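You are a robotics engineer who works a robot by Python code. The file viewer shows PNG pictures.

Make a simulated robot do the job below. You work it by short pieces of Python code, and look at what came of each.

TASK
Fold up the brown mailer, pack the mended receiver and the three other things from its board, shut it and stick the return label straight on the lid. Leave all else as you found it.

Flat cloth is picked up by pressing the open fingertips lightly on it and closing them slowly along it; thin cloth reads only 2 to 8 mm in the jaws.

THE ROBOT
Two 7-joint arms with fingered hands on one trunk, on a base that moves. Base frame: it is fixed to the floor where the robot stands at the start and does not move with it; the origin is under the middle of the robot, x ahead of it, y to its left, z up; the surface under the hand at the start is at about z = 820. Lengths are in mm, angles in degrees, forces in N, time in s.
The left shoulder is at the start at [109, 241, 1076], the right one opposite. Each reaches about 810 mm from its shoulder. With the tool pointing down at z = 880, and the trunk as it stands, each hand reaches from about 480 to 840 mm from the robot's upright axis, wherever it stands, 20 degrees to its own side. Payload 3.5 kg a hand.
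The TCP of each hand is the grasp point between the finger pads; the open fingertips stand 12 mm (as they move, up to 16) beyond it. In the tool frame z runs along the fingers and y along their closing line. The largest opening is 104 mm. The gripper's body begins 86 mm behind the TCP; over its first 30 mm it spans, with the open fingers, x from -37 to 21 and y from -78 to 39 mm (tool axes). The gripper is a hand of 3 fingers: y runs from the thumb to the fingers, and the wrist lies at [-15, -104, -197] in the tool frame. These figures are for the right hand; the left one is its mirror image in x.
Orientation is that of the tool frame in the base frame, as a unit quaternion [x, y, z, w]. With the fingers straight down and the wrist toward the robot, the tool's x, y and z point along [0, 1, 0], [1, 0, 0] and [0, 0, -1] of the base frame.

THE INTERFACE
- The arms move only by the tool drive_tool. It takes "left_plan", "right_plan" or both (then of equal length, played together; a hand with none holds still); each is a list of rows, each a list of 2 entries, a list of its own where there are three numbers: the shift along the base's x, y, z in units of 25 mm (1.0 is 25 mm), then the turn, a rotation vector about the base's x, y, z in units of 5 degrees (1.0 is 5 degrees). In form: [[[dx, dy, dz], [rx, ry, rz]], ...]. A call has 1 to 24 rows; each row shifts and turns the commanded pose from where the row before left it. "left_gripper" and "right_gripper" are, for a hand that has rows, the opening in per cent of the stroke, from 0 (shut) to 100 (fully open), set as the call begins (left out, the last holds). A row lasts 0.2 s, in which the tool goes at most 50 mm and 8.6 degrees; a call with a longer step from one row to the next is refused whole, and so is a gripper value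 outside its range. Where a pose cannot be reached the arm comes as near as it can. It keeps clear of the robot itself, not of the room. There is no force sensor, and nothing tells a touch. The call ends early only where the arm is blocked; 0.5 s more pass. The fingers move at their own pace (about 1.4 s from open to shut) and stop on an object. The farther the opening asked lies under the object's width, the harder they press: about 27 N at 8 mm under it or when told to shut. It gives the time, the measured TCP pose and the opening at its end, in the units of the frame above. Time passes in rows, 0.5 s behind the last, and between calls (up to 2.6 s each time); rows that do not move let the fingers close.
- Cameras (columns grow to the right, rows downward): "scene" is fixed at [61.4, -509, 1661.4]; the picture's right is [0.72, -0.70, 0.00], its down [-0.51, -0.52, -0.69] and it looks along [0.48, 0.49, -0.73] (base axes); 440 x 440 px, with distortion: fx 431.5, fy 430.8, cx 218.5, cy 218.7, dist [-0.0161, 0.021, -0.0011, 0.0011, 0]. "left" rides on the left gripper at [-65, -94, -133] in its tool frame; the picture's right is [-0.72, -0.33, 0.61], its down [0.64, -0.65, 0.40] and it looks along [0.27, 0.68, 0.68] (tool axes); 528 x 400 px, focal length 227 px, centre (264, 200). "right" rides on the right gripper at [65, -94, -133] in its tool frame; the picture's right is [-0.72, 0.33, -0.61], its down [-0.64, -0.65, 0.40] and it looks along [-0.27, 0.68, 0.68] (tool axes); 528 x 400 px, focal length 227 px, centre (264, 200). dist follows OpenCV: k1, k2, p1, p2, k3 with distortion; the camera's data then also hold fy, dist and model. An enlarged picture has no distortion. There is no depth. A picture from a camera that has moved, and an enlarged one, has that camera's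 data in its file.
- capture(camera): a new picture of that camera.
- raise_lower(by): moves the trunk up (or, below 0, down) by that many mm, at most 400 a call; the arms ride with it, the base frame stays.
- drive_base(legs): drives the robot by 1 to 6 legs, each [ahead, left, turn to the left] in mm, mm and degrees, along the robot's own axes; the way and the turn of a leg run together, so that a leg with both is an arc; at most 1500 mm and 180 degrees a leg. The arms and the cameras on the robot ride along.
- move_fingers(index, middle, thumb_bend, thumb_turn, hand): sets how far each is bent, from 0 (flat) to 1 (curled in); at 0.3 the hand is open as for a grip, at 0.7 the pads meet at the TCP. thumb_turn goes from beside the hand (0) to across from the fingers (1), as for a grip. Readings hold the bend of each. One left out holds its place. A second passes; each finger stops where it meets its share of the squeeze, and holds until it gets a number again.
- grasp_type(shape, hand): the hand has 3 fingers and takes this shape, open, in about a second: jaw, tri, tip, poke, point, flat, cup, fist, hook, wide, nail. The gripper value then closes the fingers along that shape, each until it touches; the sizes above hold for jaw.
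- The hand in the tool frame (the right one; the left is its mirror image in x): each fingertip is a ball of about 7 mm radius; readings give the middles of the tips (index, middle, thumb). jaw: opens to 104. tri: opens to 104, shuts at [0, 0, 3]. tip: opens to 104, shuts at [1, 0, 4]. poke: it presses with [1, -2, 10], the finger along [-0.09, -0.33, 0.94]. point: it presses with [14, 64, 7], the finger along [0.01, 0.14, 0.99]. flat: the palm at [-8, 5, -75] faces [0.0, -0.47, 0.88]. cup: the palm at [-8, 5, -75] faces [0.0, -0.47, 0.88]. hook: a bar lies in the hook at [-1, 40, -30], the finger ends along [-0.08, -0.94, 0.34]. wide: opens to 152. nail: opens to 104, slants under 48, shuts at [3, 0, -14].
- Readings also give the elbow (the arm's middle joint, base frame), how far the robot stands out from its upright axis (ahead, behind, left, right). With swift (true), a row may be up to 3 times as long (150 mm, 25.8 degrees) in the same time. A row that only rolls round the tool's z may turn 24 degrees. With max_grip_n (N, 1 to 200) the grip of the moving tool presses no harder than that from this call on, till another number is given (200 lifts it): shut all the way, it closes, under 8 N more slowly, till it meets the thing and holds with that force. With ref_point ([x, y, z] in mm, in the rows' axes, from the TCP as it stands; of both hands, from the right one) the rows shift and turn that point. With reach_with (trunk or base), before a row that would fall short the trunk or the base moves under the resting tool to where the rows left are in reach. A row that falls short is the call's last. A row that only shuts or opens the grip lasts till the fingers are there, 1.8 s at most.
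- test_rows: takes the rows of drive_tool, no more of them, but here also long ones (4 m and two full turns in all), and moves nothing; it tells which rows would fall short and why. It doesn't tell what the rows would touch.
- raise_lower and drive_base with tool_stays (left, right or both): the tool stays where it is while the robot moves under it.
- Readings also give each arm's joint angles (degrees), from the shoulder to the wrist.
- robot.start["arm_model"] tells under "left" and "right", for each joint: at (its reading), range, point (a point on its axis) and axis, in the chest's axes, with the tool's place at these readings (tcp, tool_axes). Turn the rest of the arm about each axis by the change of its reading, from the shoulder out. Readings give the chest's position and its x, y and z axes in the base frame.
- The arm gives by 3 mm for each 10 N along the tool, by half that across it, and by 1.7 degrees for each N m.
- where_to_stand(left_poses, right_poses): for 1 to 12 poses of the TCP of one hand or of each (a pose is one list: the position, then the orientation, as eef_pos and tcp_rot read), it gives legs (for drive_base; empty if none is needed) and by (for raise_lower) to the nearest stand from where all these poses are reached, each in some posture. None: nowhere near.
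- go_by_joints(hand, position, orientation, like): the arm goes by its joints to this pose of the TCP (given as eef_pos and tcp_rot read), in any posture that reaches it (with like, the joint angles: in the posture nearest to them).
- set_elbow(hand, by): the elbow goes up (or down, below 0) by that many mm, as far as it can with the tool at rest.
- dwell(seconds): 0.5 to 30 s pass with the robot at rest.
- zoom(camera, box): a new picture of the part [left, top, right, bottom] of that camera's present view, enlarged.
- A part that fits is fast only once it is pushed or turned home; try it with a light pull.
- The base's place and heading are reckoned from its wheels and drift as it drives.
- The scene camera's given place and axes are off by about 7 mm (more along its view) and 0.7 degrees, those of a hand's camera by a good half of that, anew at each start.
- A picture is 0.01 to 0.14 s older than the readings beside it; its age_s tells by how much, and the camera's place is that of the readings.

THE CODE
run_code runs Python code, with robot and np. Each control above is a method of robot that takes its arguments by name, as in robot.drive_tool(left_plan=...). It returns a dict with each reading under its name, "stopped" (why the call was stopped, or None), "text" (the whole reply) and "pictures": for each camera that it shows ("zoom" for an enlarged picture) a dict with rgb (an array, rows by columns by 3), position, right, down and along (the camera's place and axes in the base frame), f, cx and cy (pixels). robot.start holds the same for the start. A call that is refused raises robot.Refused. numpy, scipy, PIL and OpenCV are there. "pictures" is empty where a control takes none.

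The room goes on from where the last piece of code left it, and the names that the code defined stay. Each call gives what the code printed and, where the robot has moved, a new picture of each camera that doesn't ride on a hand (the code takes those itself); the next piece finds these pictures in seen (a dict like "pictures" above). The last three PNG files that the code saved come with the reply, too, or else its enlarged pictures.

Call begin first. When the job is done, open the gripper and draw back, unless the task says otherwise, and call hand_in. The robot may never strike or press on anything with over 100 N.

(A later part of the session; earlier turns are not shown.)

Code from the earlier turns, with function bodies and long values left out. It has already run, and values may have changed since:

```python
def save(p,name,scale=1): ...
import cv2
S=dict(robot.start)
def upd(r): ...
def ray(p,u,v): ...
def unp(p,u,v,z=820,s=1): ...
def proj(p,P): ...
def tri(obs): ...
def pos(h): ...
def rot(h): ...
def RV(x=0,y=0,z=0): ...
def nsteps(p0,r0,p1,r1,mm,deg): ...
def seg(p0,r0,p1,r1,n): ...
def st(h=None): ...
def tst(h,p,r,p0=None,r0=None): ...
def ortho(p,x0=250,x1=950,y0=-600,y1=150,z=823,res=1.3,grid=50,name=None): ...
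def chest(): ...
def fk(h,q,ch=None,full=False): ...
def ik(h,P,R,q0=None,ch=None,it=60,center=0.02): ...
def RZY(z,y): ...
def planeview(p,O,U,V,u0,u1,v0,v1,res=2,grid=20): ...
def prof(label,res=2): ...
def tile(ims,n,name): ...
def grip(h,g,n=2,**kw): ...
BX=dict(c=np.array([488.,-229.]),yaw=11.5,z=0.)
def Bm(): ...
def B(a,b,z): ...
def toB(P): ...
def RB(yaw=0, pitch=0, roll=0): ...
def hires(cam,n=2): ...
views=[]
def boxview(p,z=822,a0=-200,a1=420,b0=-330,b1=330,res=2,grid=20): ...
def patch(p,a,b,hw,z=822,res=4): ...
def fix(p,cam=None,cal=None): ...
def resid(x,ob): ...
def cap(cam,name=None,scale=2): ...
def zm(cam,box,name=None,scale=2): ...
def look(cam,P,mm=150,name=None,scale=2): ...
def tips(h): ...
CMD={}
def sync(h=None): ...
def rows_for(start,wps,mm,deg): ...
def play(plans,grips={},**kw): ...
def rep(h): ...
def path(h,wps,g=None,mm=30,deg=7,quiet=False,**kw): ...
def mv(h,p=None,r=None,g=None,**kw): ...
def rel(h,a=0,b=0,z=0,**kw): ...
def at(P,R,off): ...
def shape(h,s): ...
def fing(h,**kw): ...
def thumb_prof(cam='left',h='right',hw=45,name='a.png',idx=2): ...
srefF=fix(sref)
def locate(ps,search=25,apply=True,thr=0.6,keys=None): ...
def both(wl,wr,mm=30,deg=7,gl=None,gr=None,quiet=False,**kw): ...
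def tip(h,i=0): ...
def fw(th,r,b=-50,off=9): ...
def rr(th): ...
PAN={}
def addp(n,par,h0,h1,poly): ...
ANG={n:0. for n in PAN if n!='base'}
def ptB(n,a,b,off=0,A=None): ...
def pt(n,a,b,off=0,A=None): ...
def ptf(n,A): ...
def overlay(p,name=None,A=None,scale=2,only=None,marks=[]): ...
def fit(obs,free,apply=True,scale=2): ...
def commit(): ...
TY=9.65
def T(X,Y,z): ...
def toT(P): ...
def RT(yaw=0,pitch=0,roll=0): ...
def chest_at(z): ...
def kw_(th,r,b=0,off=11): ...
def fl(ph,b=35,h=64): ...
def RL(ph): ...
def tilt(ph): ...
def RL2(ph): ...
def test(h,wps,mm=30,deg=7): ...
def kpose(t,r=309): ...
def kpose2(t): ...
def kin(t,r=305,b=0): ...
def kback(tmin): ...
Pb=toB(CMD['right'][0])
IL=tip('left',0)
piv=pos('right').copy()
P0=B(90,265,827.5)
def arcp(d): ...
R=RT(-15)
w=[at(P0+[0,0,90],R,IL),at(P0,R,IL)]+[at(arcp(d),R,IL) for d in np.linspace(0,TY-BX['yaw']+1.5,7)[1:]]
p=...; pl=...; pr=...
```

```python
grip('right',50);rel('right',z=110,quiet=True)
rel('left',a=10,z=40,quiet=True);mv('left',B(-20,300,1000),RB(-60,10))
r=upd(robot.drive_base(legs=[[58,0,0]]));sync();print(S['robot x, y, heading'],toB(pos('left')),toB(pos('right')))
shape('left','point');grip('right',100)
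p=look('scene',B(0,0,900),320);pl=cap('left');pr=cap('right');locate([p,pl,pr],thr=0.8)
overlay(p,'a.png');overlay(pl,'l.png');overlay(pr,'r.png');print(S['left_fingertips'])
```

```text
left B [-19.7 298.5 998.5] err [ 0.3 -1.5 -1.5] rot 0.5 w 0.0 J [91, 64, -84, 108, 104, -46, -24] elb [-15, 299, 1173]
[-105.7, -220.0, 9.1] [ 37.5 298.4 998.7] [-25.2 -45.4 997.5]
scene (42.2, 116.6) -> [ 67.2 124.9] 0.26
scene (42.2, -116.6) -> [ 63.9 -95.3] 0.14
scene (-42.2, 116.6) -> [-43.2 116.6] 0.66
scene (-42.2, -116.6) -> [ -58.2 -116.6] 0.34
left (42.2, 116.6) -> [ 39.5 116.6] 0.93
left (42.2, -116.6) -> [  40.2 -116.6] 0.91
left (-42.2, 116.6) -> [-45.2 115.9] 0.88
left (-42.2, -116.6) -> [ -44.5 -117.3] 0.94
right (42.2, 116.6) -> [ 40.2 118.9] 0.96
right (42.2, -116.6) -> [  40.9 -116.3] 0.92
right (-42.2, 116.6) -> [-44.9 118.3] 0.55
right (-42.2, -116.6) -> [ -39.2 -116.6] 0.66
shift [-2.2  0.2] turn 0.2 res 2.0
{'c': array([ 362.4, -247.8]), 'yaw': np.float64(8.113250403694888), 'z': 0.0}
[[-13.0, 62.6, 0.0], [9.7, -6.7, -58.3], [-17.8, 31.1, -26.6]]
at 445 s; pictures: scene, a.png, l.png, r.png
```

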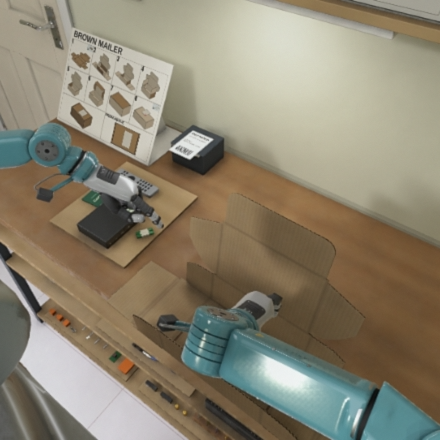

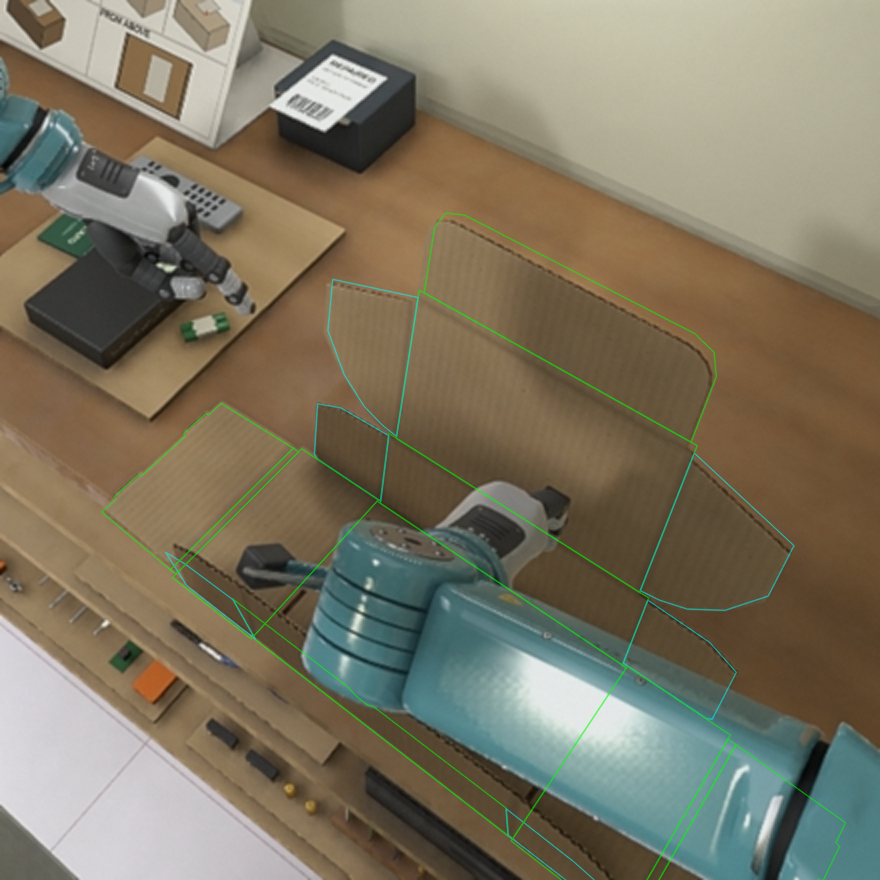

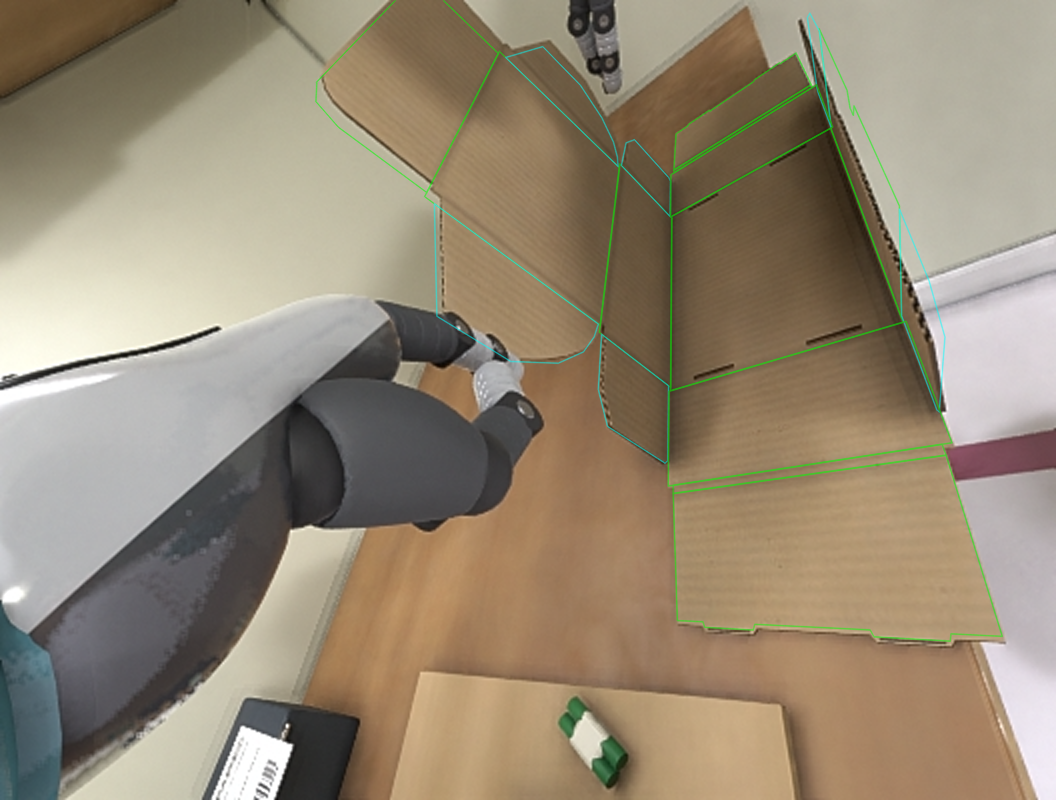

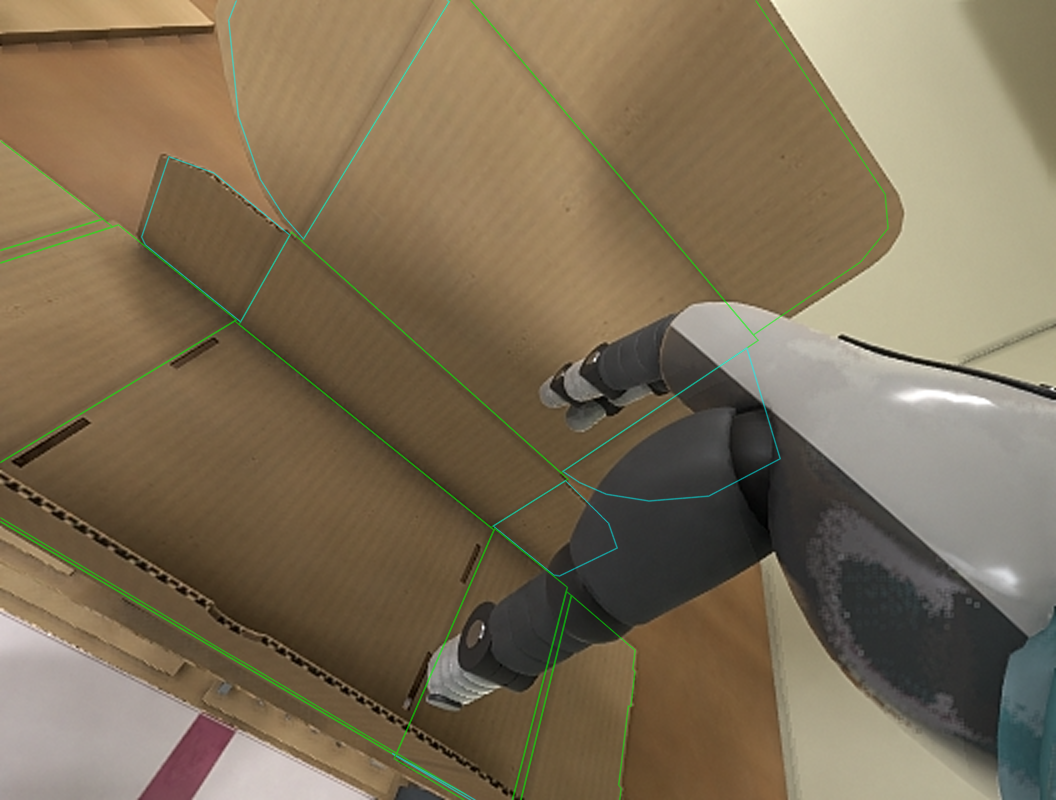

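```python
def chain(pts,rs,n=3):
    out=[]
    for i in range(len(pts)-1):
        for t in np.linspace(0,1,n,endpoint=False): out.append([*(np.array(pts[i])*(1-t)+np.array(pts[i+1])*t),rs[i]*(1-t)+rs[i+1]*t])
    return out+[[*pts[-1],rs[-1]]]
def handmodel(kind,g=100):
    P={}
    P['palm']=chain([(5,-55,-112),(7,28,-80)],[18,11],5)+chain([(-14,-55,-112),(-16,28,-80)],[18,11],5)
    P['wrist']=chain([(-15,-62,-140),(-15,-104,-197)],[32,52],3)
    P['cam']=chain([(20,-85,-140),(62,-96,-135)],[8,8],3)+[[67,-100,-139,19]]
    if kind=='jaw':
        y=7+0.52*g;k=g/100
        P['index']=chain([(7,36,-73),(6,25+30*k,-33),(6,16+44*k,-8),(6,y,3)],[10,9,8,7])
        P['middle']=chain([(-14,36,-75),(-12,38+26*k,-39),(-11,20+45*k,-12),(-11,y,4)],[10,9,8,7])
        P['thumb']=chain([(3,-27,-80),(1,-40-3*k,-48),(0,-20-33*k,-13),(0,-y-1,2)],[17,11,9,7])
    elif kind=='point':
        P['index']=chain([(8,36,-73),(11,51,-33),(12,59,-9),(13,61,2)],[10,9,8,7])
        P['middle']=chain([(-14,36,-75),(-11,28,-32),(-10,2,-34),(-9,-7,-57)],[10,9,8,7])
        P['thumb']=chain([(10,-25,-80),(13,-8,-52),(16,18,-27),(17,33,-27)],[17,11,9,7])
    elif kind=='poke':
        P['index']=chain([(7,36,-73),(3,22,-31),(2,12,-8),(1.5,1.5,3)],[10,9,8,7])
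        P['middle']=chain([(-14,36,-75),(-11,33,-32),(-10,6,-30),(-9,-3,-47)],[10,9,8,7])
        P['thumb']=chain([(5,-27,-80),(6,-38,-48),(8,-14,-21),(6,-2,-40)],[17,11,9,7])
    elif kind=='scoop':
        P['index']=chain([(8,36,-75),(11,96,-24)],[10,7],6);P['middle']=chain([(-14,38,-77),(-11,105,-21)],[10,7],6)
        P['thumb']=chain([(3,-27,-80),(1,-45,-56),(1,-54,-22),(1,-32,-14)],[17,11,9,7])
    return {k:np.array(v,float) for k,v in P.items()}
def polydist(Q,poly):
    # Q n x 3 in panel coords
    d2=np.array([cv2.pointPolygonTest(poly[:,:2].astype(np.float32),(float(q[0]),float(q[1])),True) for q in Q])
    return np.hypot(np.maximum(-d2,0),np.abs(Q[:,2]+1.5))-1.5
def clear(h,P,R,kind,g=100,A=None,skip=(),n=3,arm=None):
    A=A or ANG;res=[];hm=handmodel(kind,g);W={}
    for k,s in hm.items():
        c=s[:,:3]*([-1,1,1] if h=='left' else [1,1,1]);W[k]=(toB(R.apply(c)+P),s[:,3])
    if arm is not None: W['arm']=(toB(np.linspace(arm[3],arm[5],7)),np.full(7,52.))
    for k,(c,r) in W.items():
        if k in ('wrist','cam','arm','palm','thumb','index','middle'): res.append((float((c[:,2]-r).min()-820.5),k,'table'))
        for nme,Pn in PAN.items():
            if nme in skip: continue
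            Rm,t=ptf(nme,A);res.append((float((polydist((c-t)@Rm,Pn['poly'])-r).min()),k,nme))
    res.sort();return ' '.join('%s-%s %.0f'%(k,m,d) for d,k,m in res[:n])
ANG.update(F=89,K=83,lid=0)
def earpt(w,s,psi,r=58,h=32,off=9.5):
    # w=-1 front, +1 back; s=+1 left
    t=np.radians(psi);a0=w*(79+h*np.cos(np.radians(ANG['K' if w>0 else 'F'])))
    return B(a0-w*(r*np.sin(t)-off*np.cos(t)),s*(119.5+r*np.cos(t)+off*np.sin(t)),823.5+h)
IL=tip('left',0);q0=None
for w_,nm in ((-1,'eFL'),(1,'eKL')):
  for psi in [-15,0,45,90,115,138]:
    R=RB(-90,15);P,R=at(earpt(w_,1,psi),R,IL);q=ik('left',P,R,q0);q0=q[0]
    print(nm,psi,'%.0f %.0f m%.0f'%q[1:4],clear('left',P,R,'point',A={**ANG,'F':90,'K':90 if w_>0 else 83,nm:max(psi,0)},arm=q[4]))
q=ik('right',B(0,-30,829),RB(90));print(q[:4],clear('right',B(0,-30,834),RB(90),'jaw',skip=['base'],arm=q[4],n=6))
```

```text
eFL -15 0 0 m31 middle-eFL 10 index-eFL 11 thumb-eFL 22
eFL 0 0 0 m34 index-eFL -3 thumb-eFL 14 middle-eFL 19
eFL 45 0 0 m44 index-eFL 1 index-oL 23 middle-eFL 25
eFL 90 0 0 m49 index-eFL 1 index-oL 23 index-base 23
eFL 115 0 0 m49 index-eFL 0 index-base 23 index-table 26
eFL 138 0 0 m47 index-eFL -0 thumb-eFL 20 index-base 23
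eKL -15 0 0 m39 index-eKL 18 thumb-eKL 18 index-table 26
eKL 0 0 0 m39 index-eKL 3 thumb-eKL 12 index-oL 25
eKL 45 0 0 m43 index-eKL 3 index-oL 23 thumb-eKL 26
eKL 90 0 0 m48 index-eKL 1 index-oL 23 index-base 23
eKL 115 0 0 m49 index-eKL -1 palm-dL 14 middle-dL 16
eKL 138 0 0 m47 index-eKL -3 palm-dL 2 middle-eKL 4
(array([ 107.1,   34.7, -136.1,   96.8,  -35.6,   24.3,  105.9]), np.float64(1.3923737144427707e-13), np.float64(1.800594620336805e-14), 10.857603320095677) middle-table 3 index-table 4 thumb-table 5 thumb-oR 26 arm-dR 36 wrist-dR 37
at 445 s; pictures: none, as the robot has not moved
```

```python
w=[(B(-10,-40,1000),RB(50)),(B(2,-30,960),RB(75)),(B(2,-30,845),RB(75))]
if test('right',w):
    path('right',w);mv('right',B(2,-30,827.5),mm=10)
R=RB(-90,15)
def earpose(h,w_,s,psi,yaw=90,pit=15,**k): return at(earpt(w_,s,psi,**k),RB(-s*yaw,pit),tip(h,0))
P,R=earpose('left',-1,1,-18)
w=[(P+[0,0,110],R),(P,R)]+[earpose('left',-1,1,t) for t in range(0,91,10)]
if test('left',w):
    path('left',w[:1]);path('left',w[1:2],mm=15);path('left',w[2:],mm=7)
ANG.update(eFL=88,F=91)
overlay(cap('left'),'l.png');overlay(cap('right'),'r.png');
```

```text
every row is in reach
right B [  2.4 -30.2 847. ] err [ 0.4 -0.2  2. ] rot 0.2 w 99.0 J [94, 47, -113, 105, 96, -31, -24] elb [258, -610, 1162]
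right B [  2.3 -28.6 832.8] err [0.3 1.4 5.3] rot 1.1 w 98.0 J [92, 46, -112, 104, 96, -29, -26] elb [256, -608, 1148]
every row is in reach
left B [-92.  233.9 949.6] err [1.6 1.7 0.3] rot 0.4 w 96.0 J [80, 66, -84, 123, 116, -45, -52] elb [30, 314, 1144]
left B [-93.2 234.  838.8] err [ 0.4  1.8 -0.5] rot 0.4 w 96.0 J [66, 61, -89, 113, 114, -36, -66] elb [37, 297, 1100]
left B [ -6.6 191.1 840.4] err [1.9 1.7 1.1] rot 0.4 w 96.0 J [70, 45, -86, 94, 118, -43, -67] elb [103, 252, 1081]
at 460 s; pictures: scene, l.png, r.png
```

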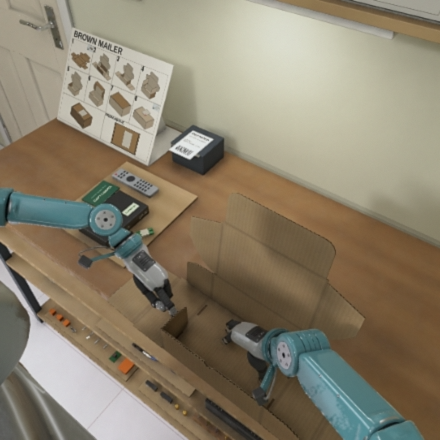

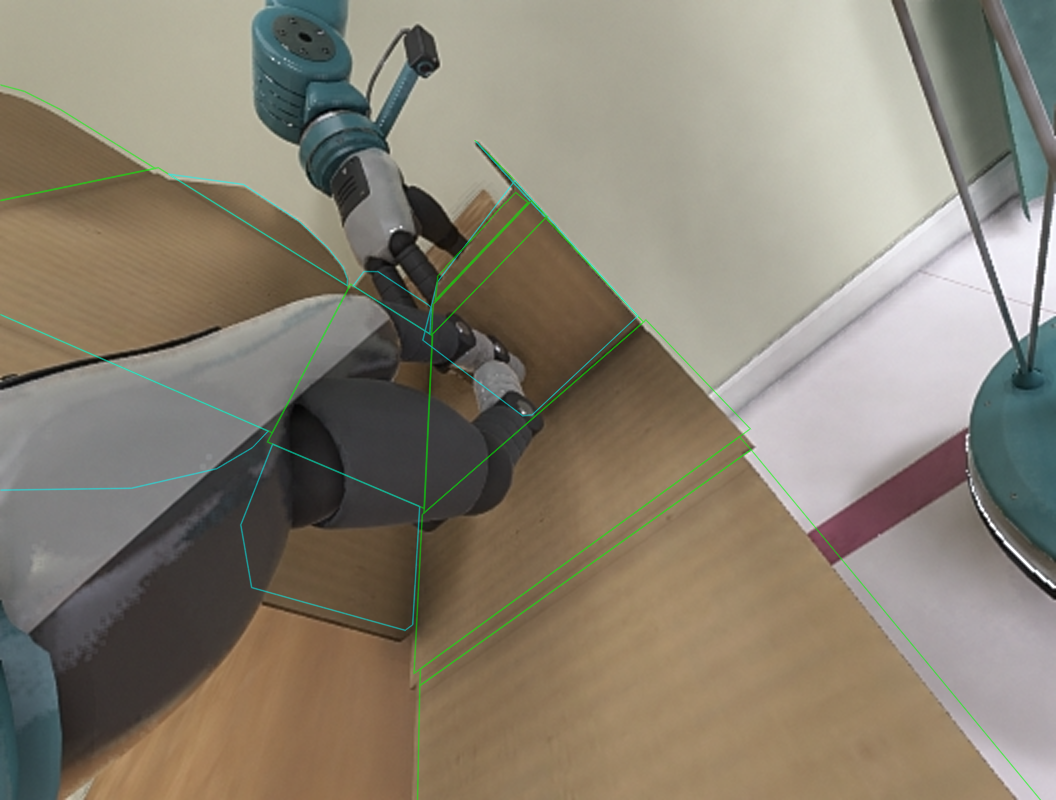

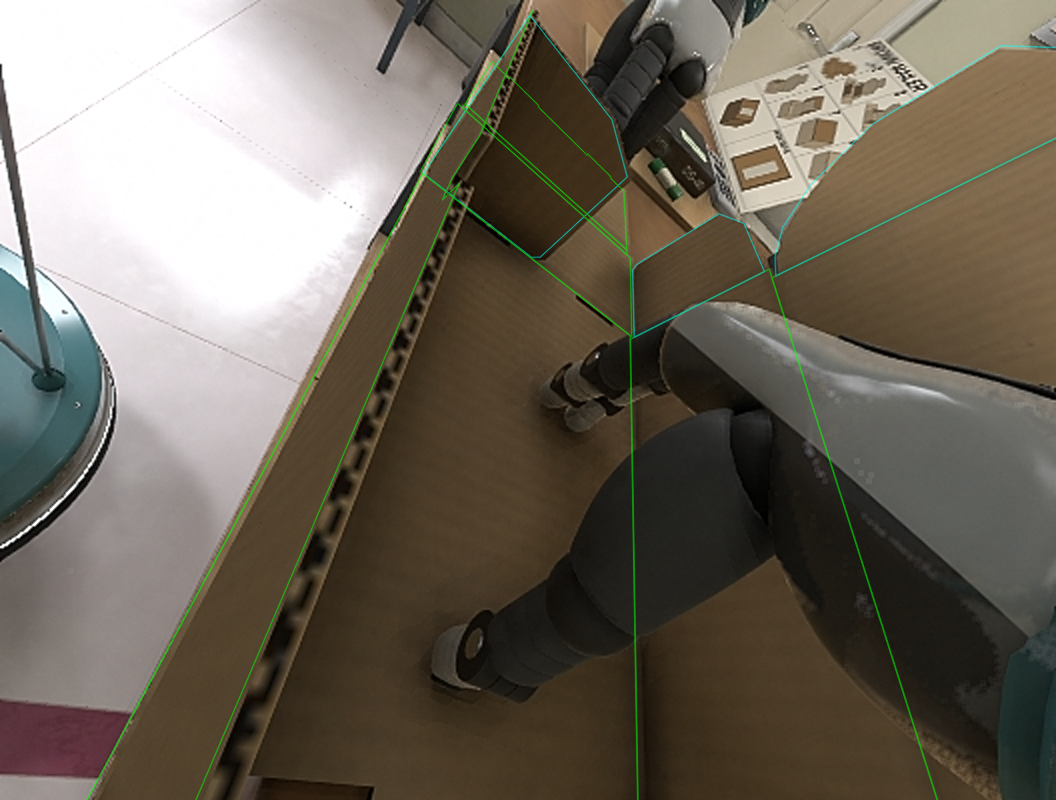

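```python
ANG['F']=90
path('left',[earpose('left',-1,1,t) for t in [100,110,120,130,138]],mm=7)
ANG.update(eFL=136,F=91.5)
overlay(cap('right'),'a.png')
path('left',[earpose('left',-1,1,t) for t in [120,100,80,60]],mm=12)
ANG.update(eFL=90,F=91.5)
pr=cap('right');overlay(pr,'r.png');pl=cap('left');overlay(pl,'l.png');
```

```text
left B [-18.9 145.1 841.1] err [1.6 2.6 2. ] rot 0.3 w 0.0 J [72, 40, -90, 97, 112, -37, -58] elb [127, 233, 1081]
left B [-17.7 218.  838.1] err [1.3 0.2 0.6] rot 0.4 w 0.0 J [69, 50, -86, 96, 120, -43, -71] elb [89, 267, 1088]
at 468 s; pictures: scene, a.png, r.png, l.png
```

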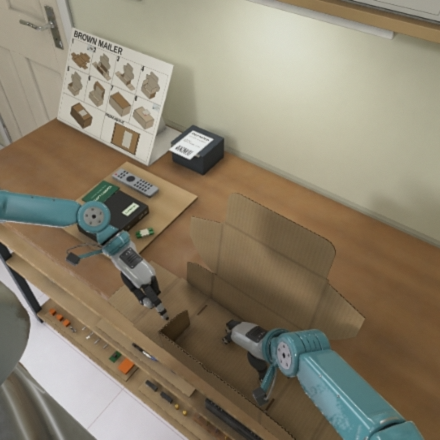

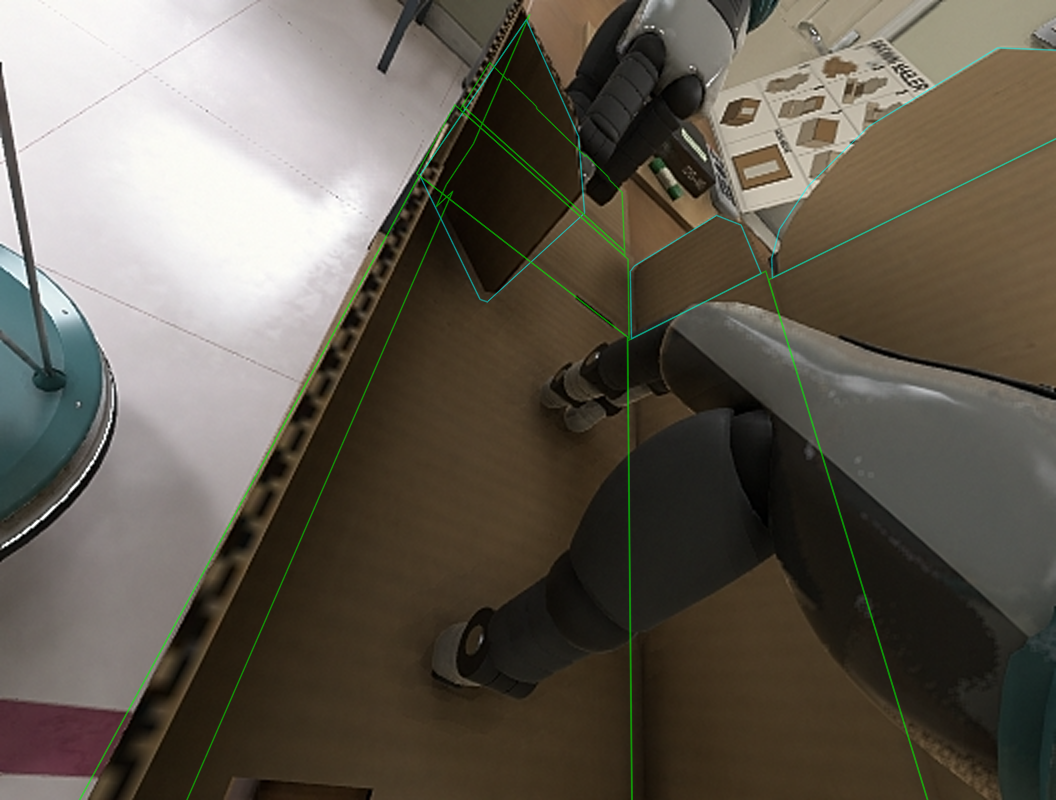

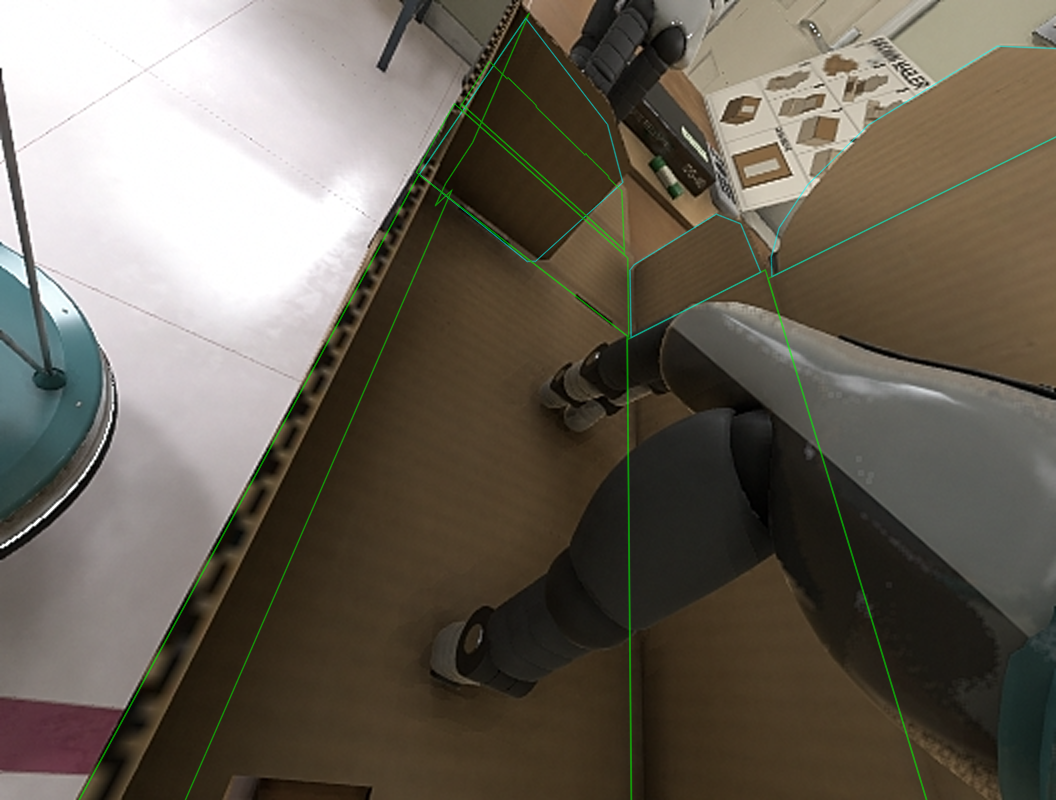

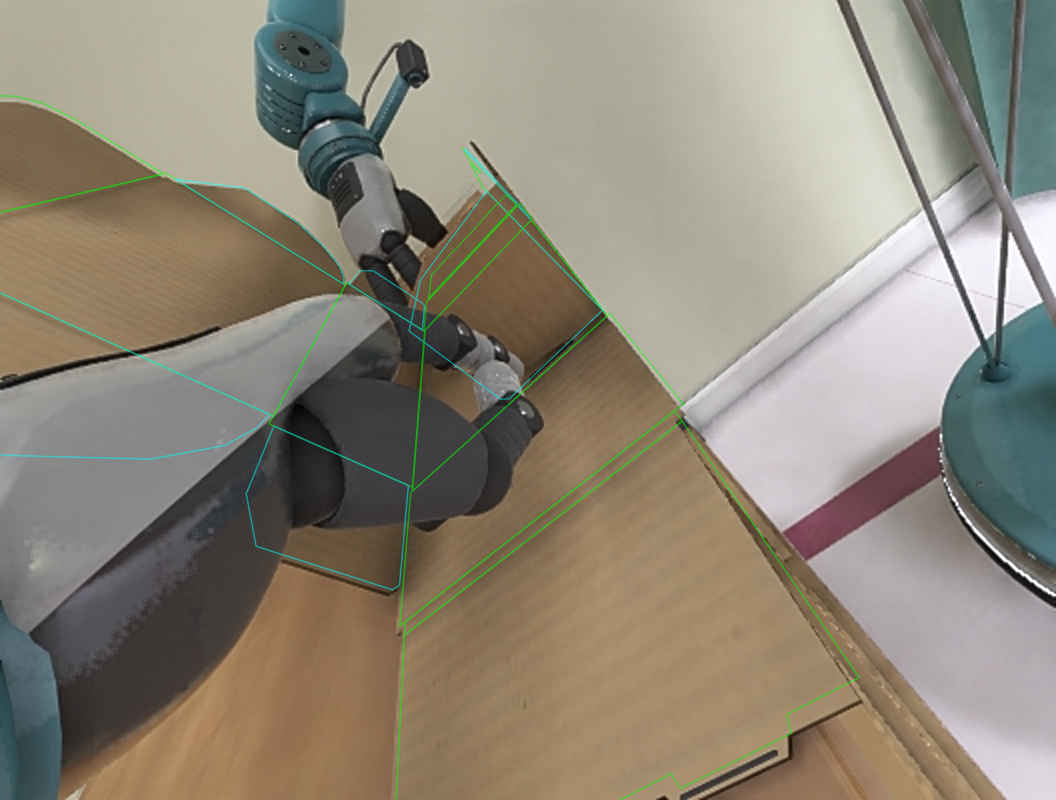

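```python
p=look('scene',B(0,0,900),250);locate([p,pr],thr=0.8)
ANG.update(F=87,eFL=89)
R=RB(-90,15);IL=tip('left',0)
w=[at(B(-20,222,860),R,IL),at(B(108,222,860),R,IL),earpose('left',1,1,-18)]
def earK(h,s,t):
    ANG['K']=np.interp(t,[0,20],[84,90]);return earpose(h,1,s,t,yaw=np.interp(t,[90,138],[90,72]))
w2=[earK('left',1,t) for t in list(range(0,131,10))+[139]]
print(clear('left',*w2[-1],'point',A={**ANG,'eKL':138}))
if test('left',w+w2):
    path('left',w,mm=20);path('left',w2[:10],mm=7)
    ANG.update(eKL=88,K=91);overlay(cap('right'),'r.png');overlay(look('scene',B(0,80,900),250),'a.png')
```

```text
scene (42.2, 116.6) -> [ 45.2 116.6] 0.96
scene (42.2, -116.6) -> [  44.2 -123.9] 0.22
scene (-42.2, 116.6) -> [-17.2 116.6] 0.68
scene (-42.2, -116.6) -> [ -40.5 -116.3] 0.66
right (42.2, 116.6) -> [ 48.2 122.9] 0.88
right (42.2, -116.6) -> [  61.9 -114.6] 0.63
right (-42.2, 116.6) -> [-38.2 122.3] 0.77
right (-42.2, -116.6) -> [ -17.2 -117.9] 0.64
too few
index-eKL -0 thumb-eFL 13 middle-eKL 21
every row is in reach
left B [125.6 233.5 839.6] err [2.3 0.7 0.5] rot 0.3 w 0.0 J [75, 24, -80, 41, 130, -68, -93] elb [177, 163, 1083]
left B [ 34.9 191.3 839.3] err [0.5 1.2 0.2] rot 0.4 w 95.9 J [71, 39, -84, 81, 122, -48, -74] elb [129, 229, 1078]
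at 479 s; pictures: scene, r.png, a.png
```

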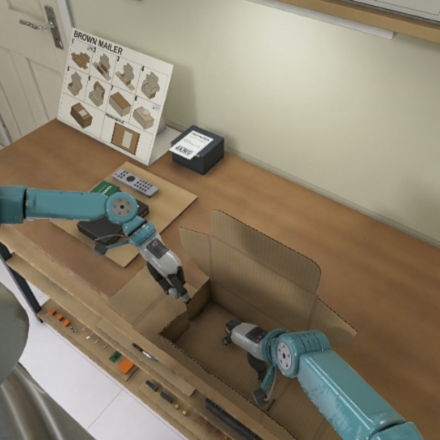

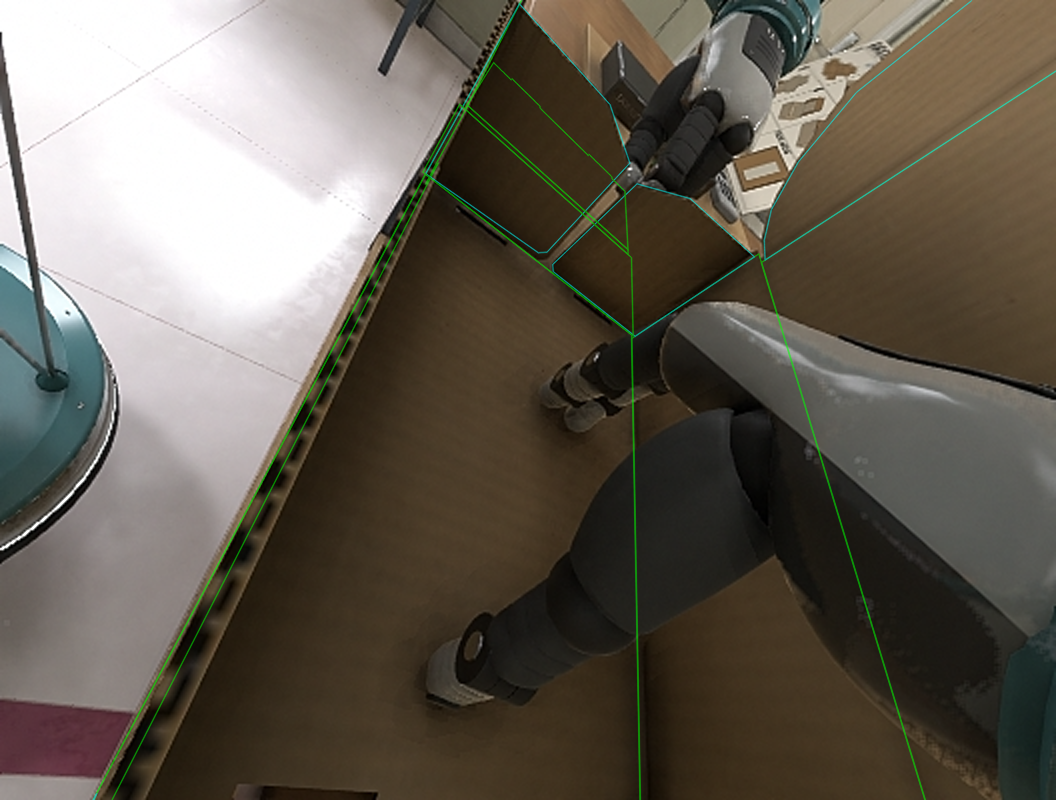

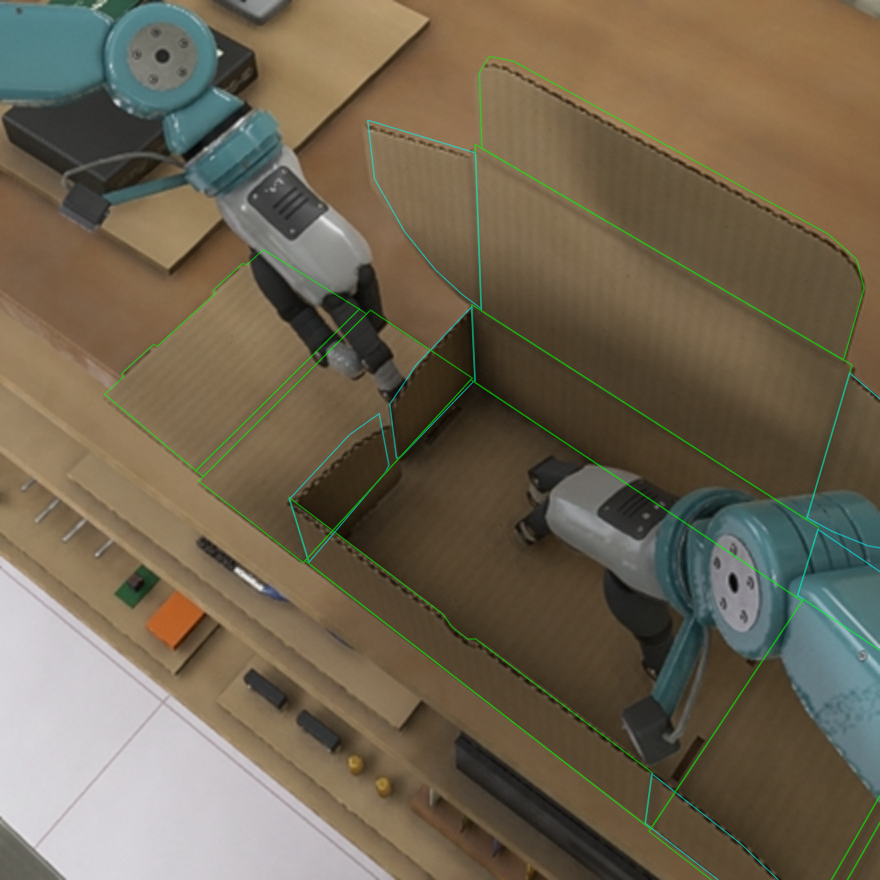

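```python
ANG.update(eFL=99)
w=[earK('left',1,t) for t in [100,110,120,130,136]]
path('left',w,mm=7)
path('left',[earK('left',1,t) for t in [120,100,85]]+[at(B(15,200,865),RB(-85,15),tip('left',0))],mm=12)
ANG.update(eKL=95,K=88)
pr=cap('right');overlay(pr,'r.png');p=look('scene',B(0,80,900),250);overlay(p,'a.png');pl=cap('left');overlay(pl,'l.png');
```

```text
left B [ 28.4 147.2 841.1] err [1.5 1.  2.1] rot 0.3 w 0.1 J [80, 40, -100, 96, 101, -22, -35] elb [138, 237, 1103]
left B [ 24.2 262.7 849.8] err [0.9 1.3 1.3] rot 0.3 w 95.8 J [70, 51, -82, 88, 125, -48, -75] elb [85, 271, 1094]
at 486 s; pictures: scene, r.png, a.png, l.png
```

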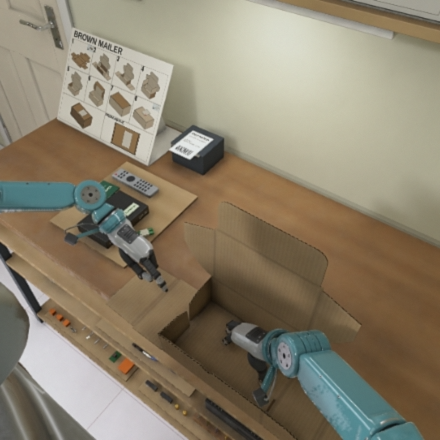

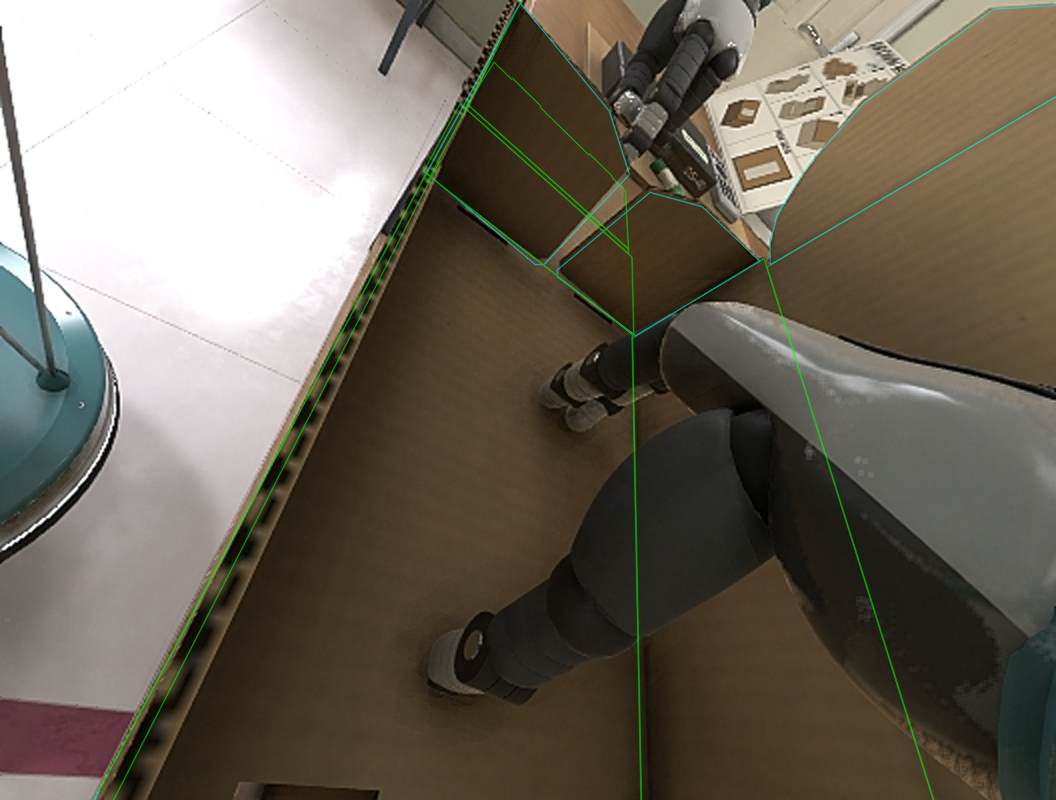

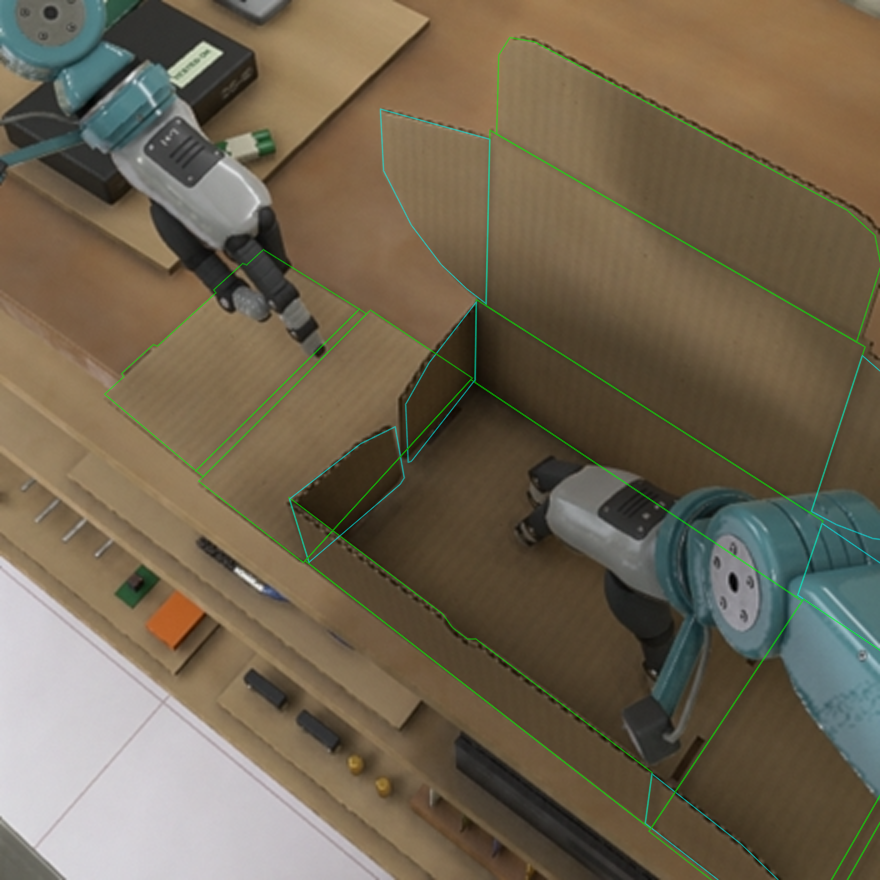

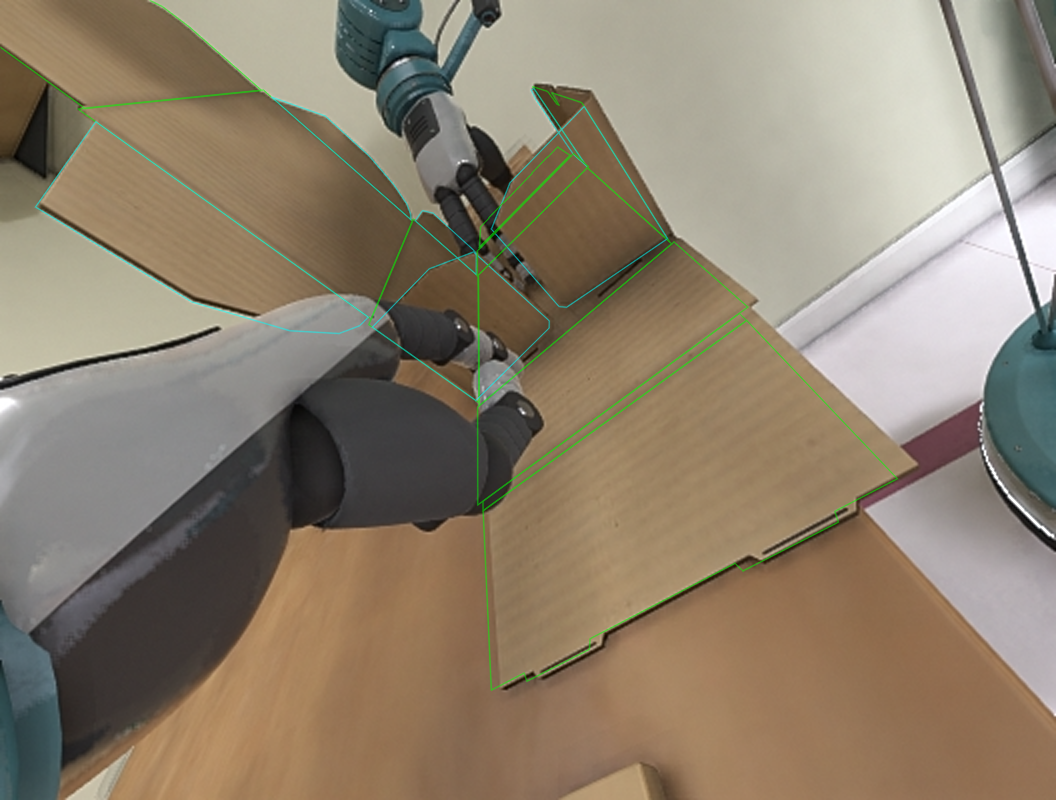

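```python
ANG.update(eFL=98,eKL=91,F=86.5,K=87.5)
rel('right',z=15,quiet=True);grip('right',55);mv('right',B(8,-62,845),RB(75));mv('right',B(8,-62,827.5),mm=10)
mv('left',B(-30,280,930),RB(-75,12))
shape('left','nail');grip('left',46);fing('left',index=0.0,middle=0.0);upd(robot.dwell(seconds=2.5));print(S['left_fingertips'])
pl=cap('left');overlay(pl,'l.png');p=look('scene',B(-40,200,830),150);overlay(p,'a.png');
```

```text
right B [  7.7 -61.8 844.6] err [-0.3  0.2 -0.4] rot 0.2 w 56.4 J [91, 51, -110, 103, 101, -33, -34] elb [243, -629, 1153]
right B [  8.8 -61.1 834.5] err [0.8 0.9 7. ] rot 0.3 w 56.3 J [91, 50, -111, 102, 102, -32, -36] elb [246, -623, 1152]
left B [-28.7 282.3 930.5] err [1.3 2.3 0.5] rot 0.4 w 95.8 J [80, 68, -86, 115, 112, -41, -46] elb [21, 317, 1148]
left [0.32, 0.74, 0.38, 1.0] [[-8.3, 62.7, -8.6], [10.2, 15.0, -17.4], [-0.5, -32.1, -13.6]]
[[-10.7, 95.6, -24.1], [11.3, 93.3, -9.9], [-0.5, -32.1, -13.6]]
at 501 s; pictures: scene, l.png, a.png
```

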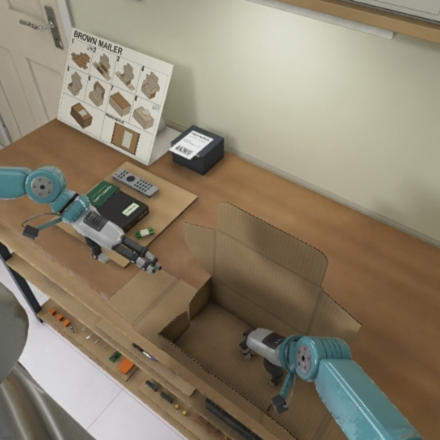

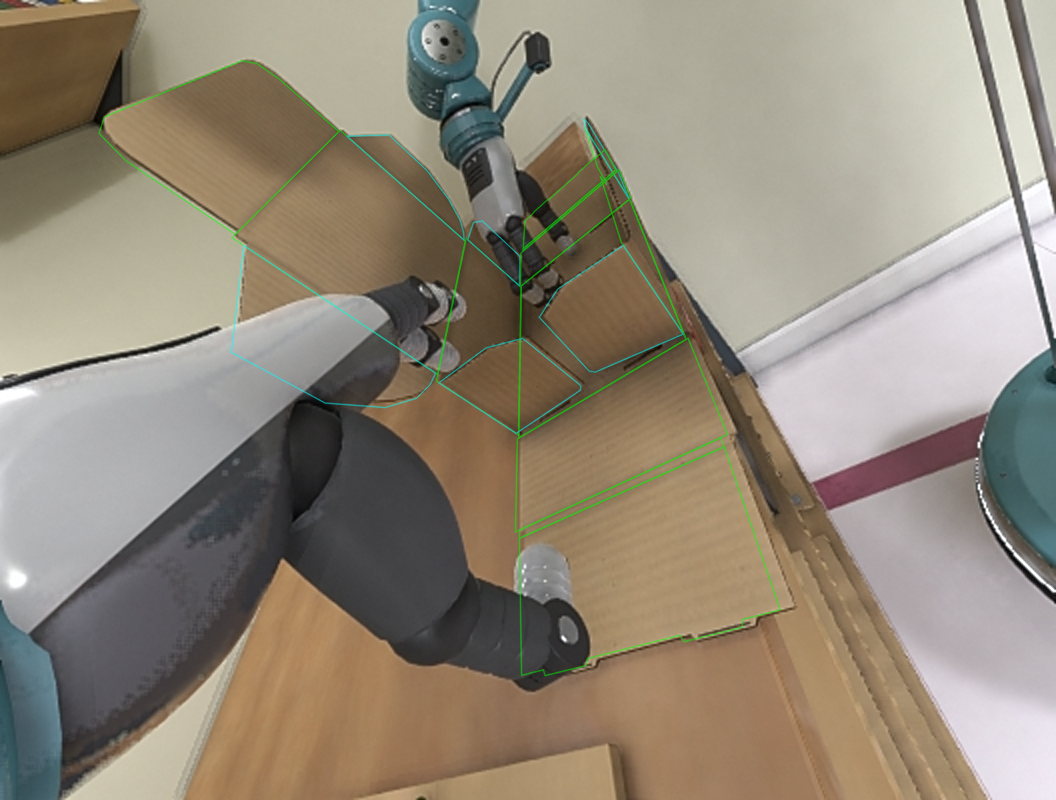

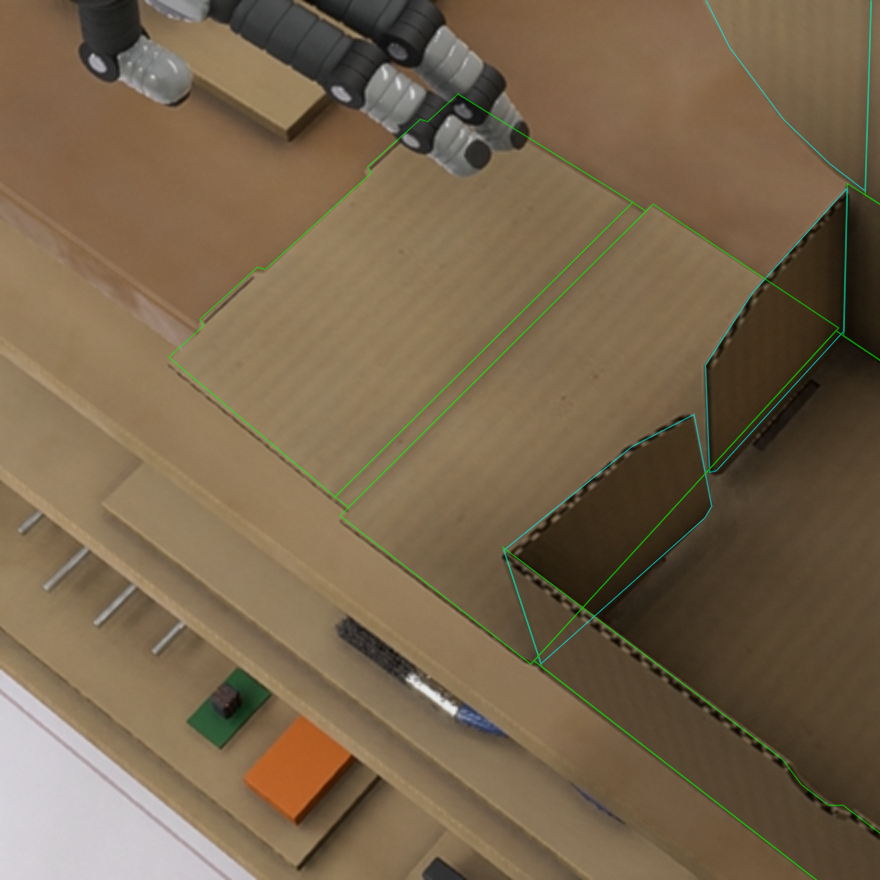

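```python
fit([(pl,'iL',-73.5,303,794,606),(pl,'oL',-80.5,210.5,737,434),(pl,'oL',80.5,210.5,517,531),(pl,'base',-79,121,690,337),(pl,'base',79,121,519,435),(pl,'base',79,-121,521,287),(pl,'iL',-56,306,757,623)],['da','db','rz']);commit()
for uv in [(762,622),(790,700),(828,795),(775,622)]: print(toB(unp(pl,*uv,820.5,2)))
for uv in [(195,330),(0,180),(180,340)]: print(toB(unp(p,*uv,820.5,2)))
zm('left',[340,270,440,346],'a.png');print(S['left_fingertips'])
```

```text
{'da': -1.9, 'db': 1.3, 'rz': 0.7} res [0.5 2.  1.9 1.5 2.  0.  1.4]
{'c': array([ 360.4, -246.8]), 'yaw': np.float64(8.774284283066933), 'z': 0.0} T [ 374.6 -104.2] -0.8757157169330672
[-58.6 304.5 820.5]
[-58.6 333.  820.5]
[-59.8 360.7 820.5]
[-63.7 305.7 820.5]
[-53.7 305.1 820.5]
[-52.  411.5 820.5]
[-59.8 306.3 820.5]
[[-10.7, 95.6, -24.1], [11.3, 93.3, -9.9], [-0.5, -32.1, -13.6]]
at 501 s; pictures: a.png
```

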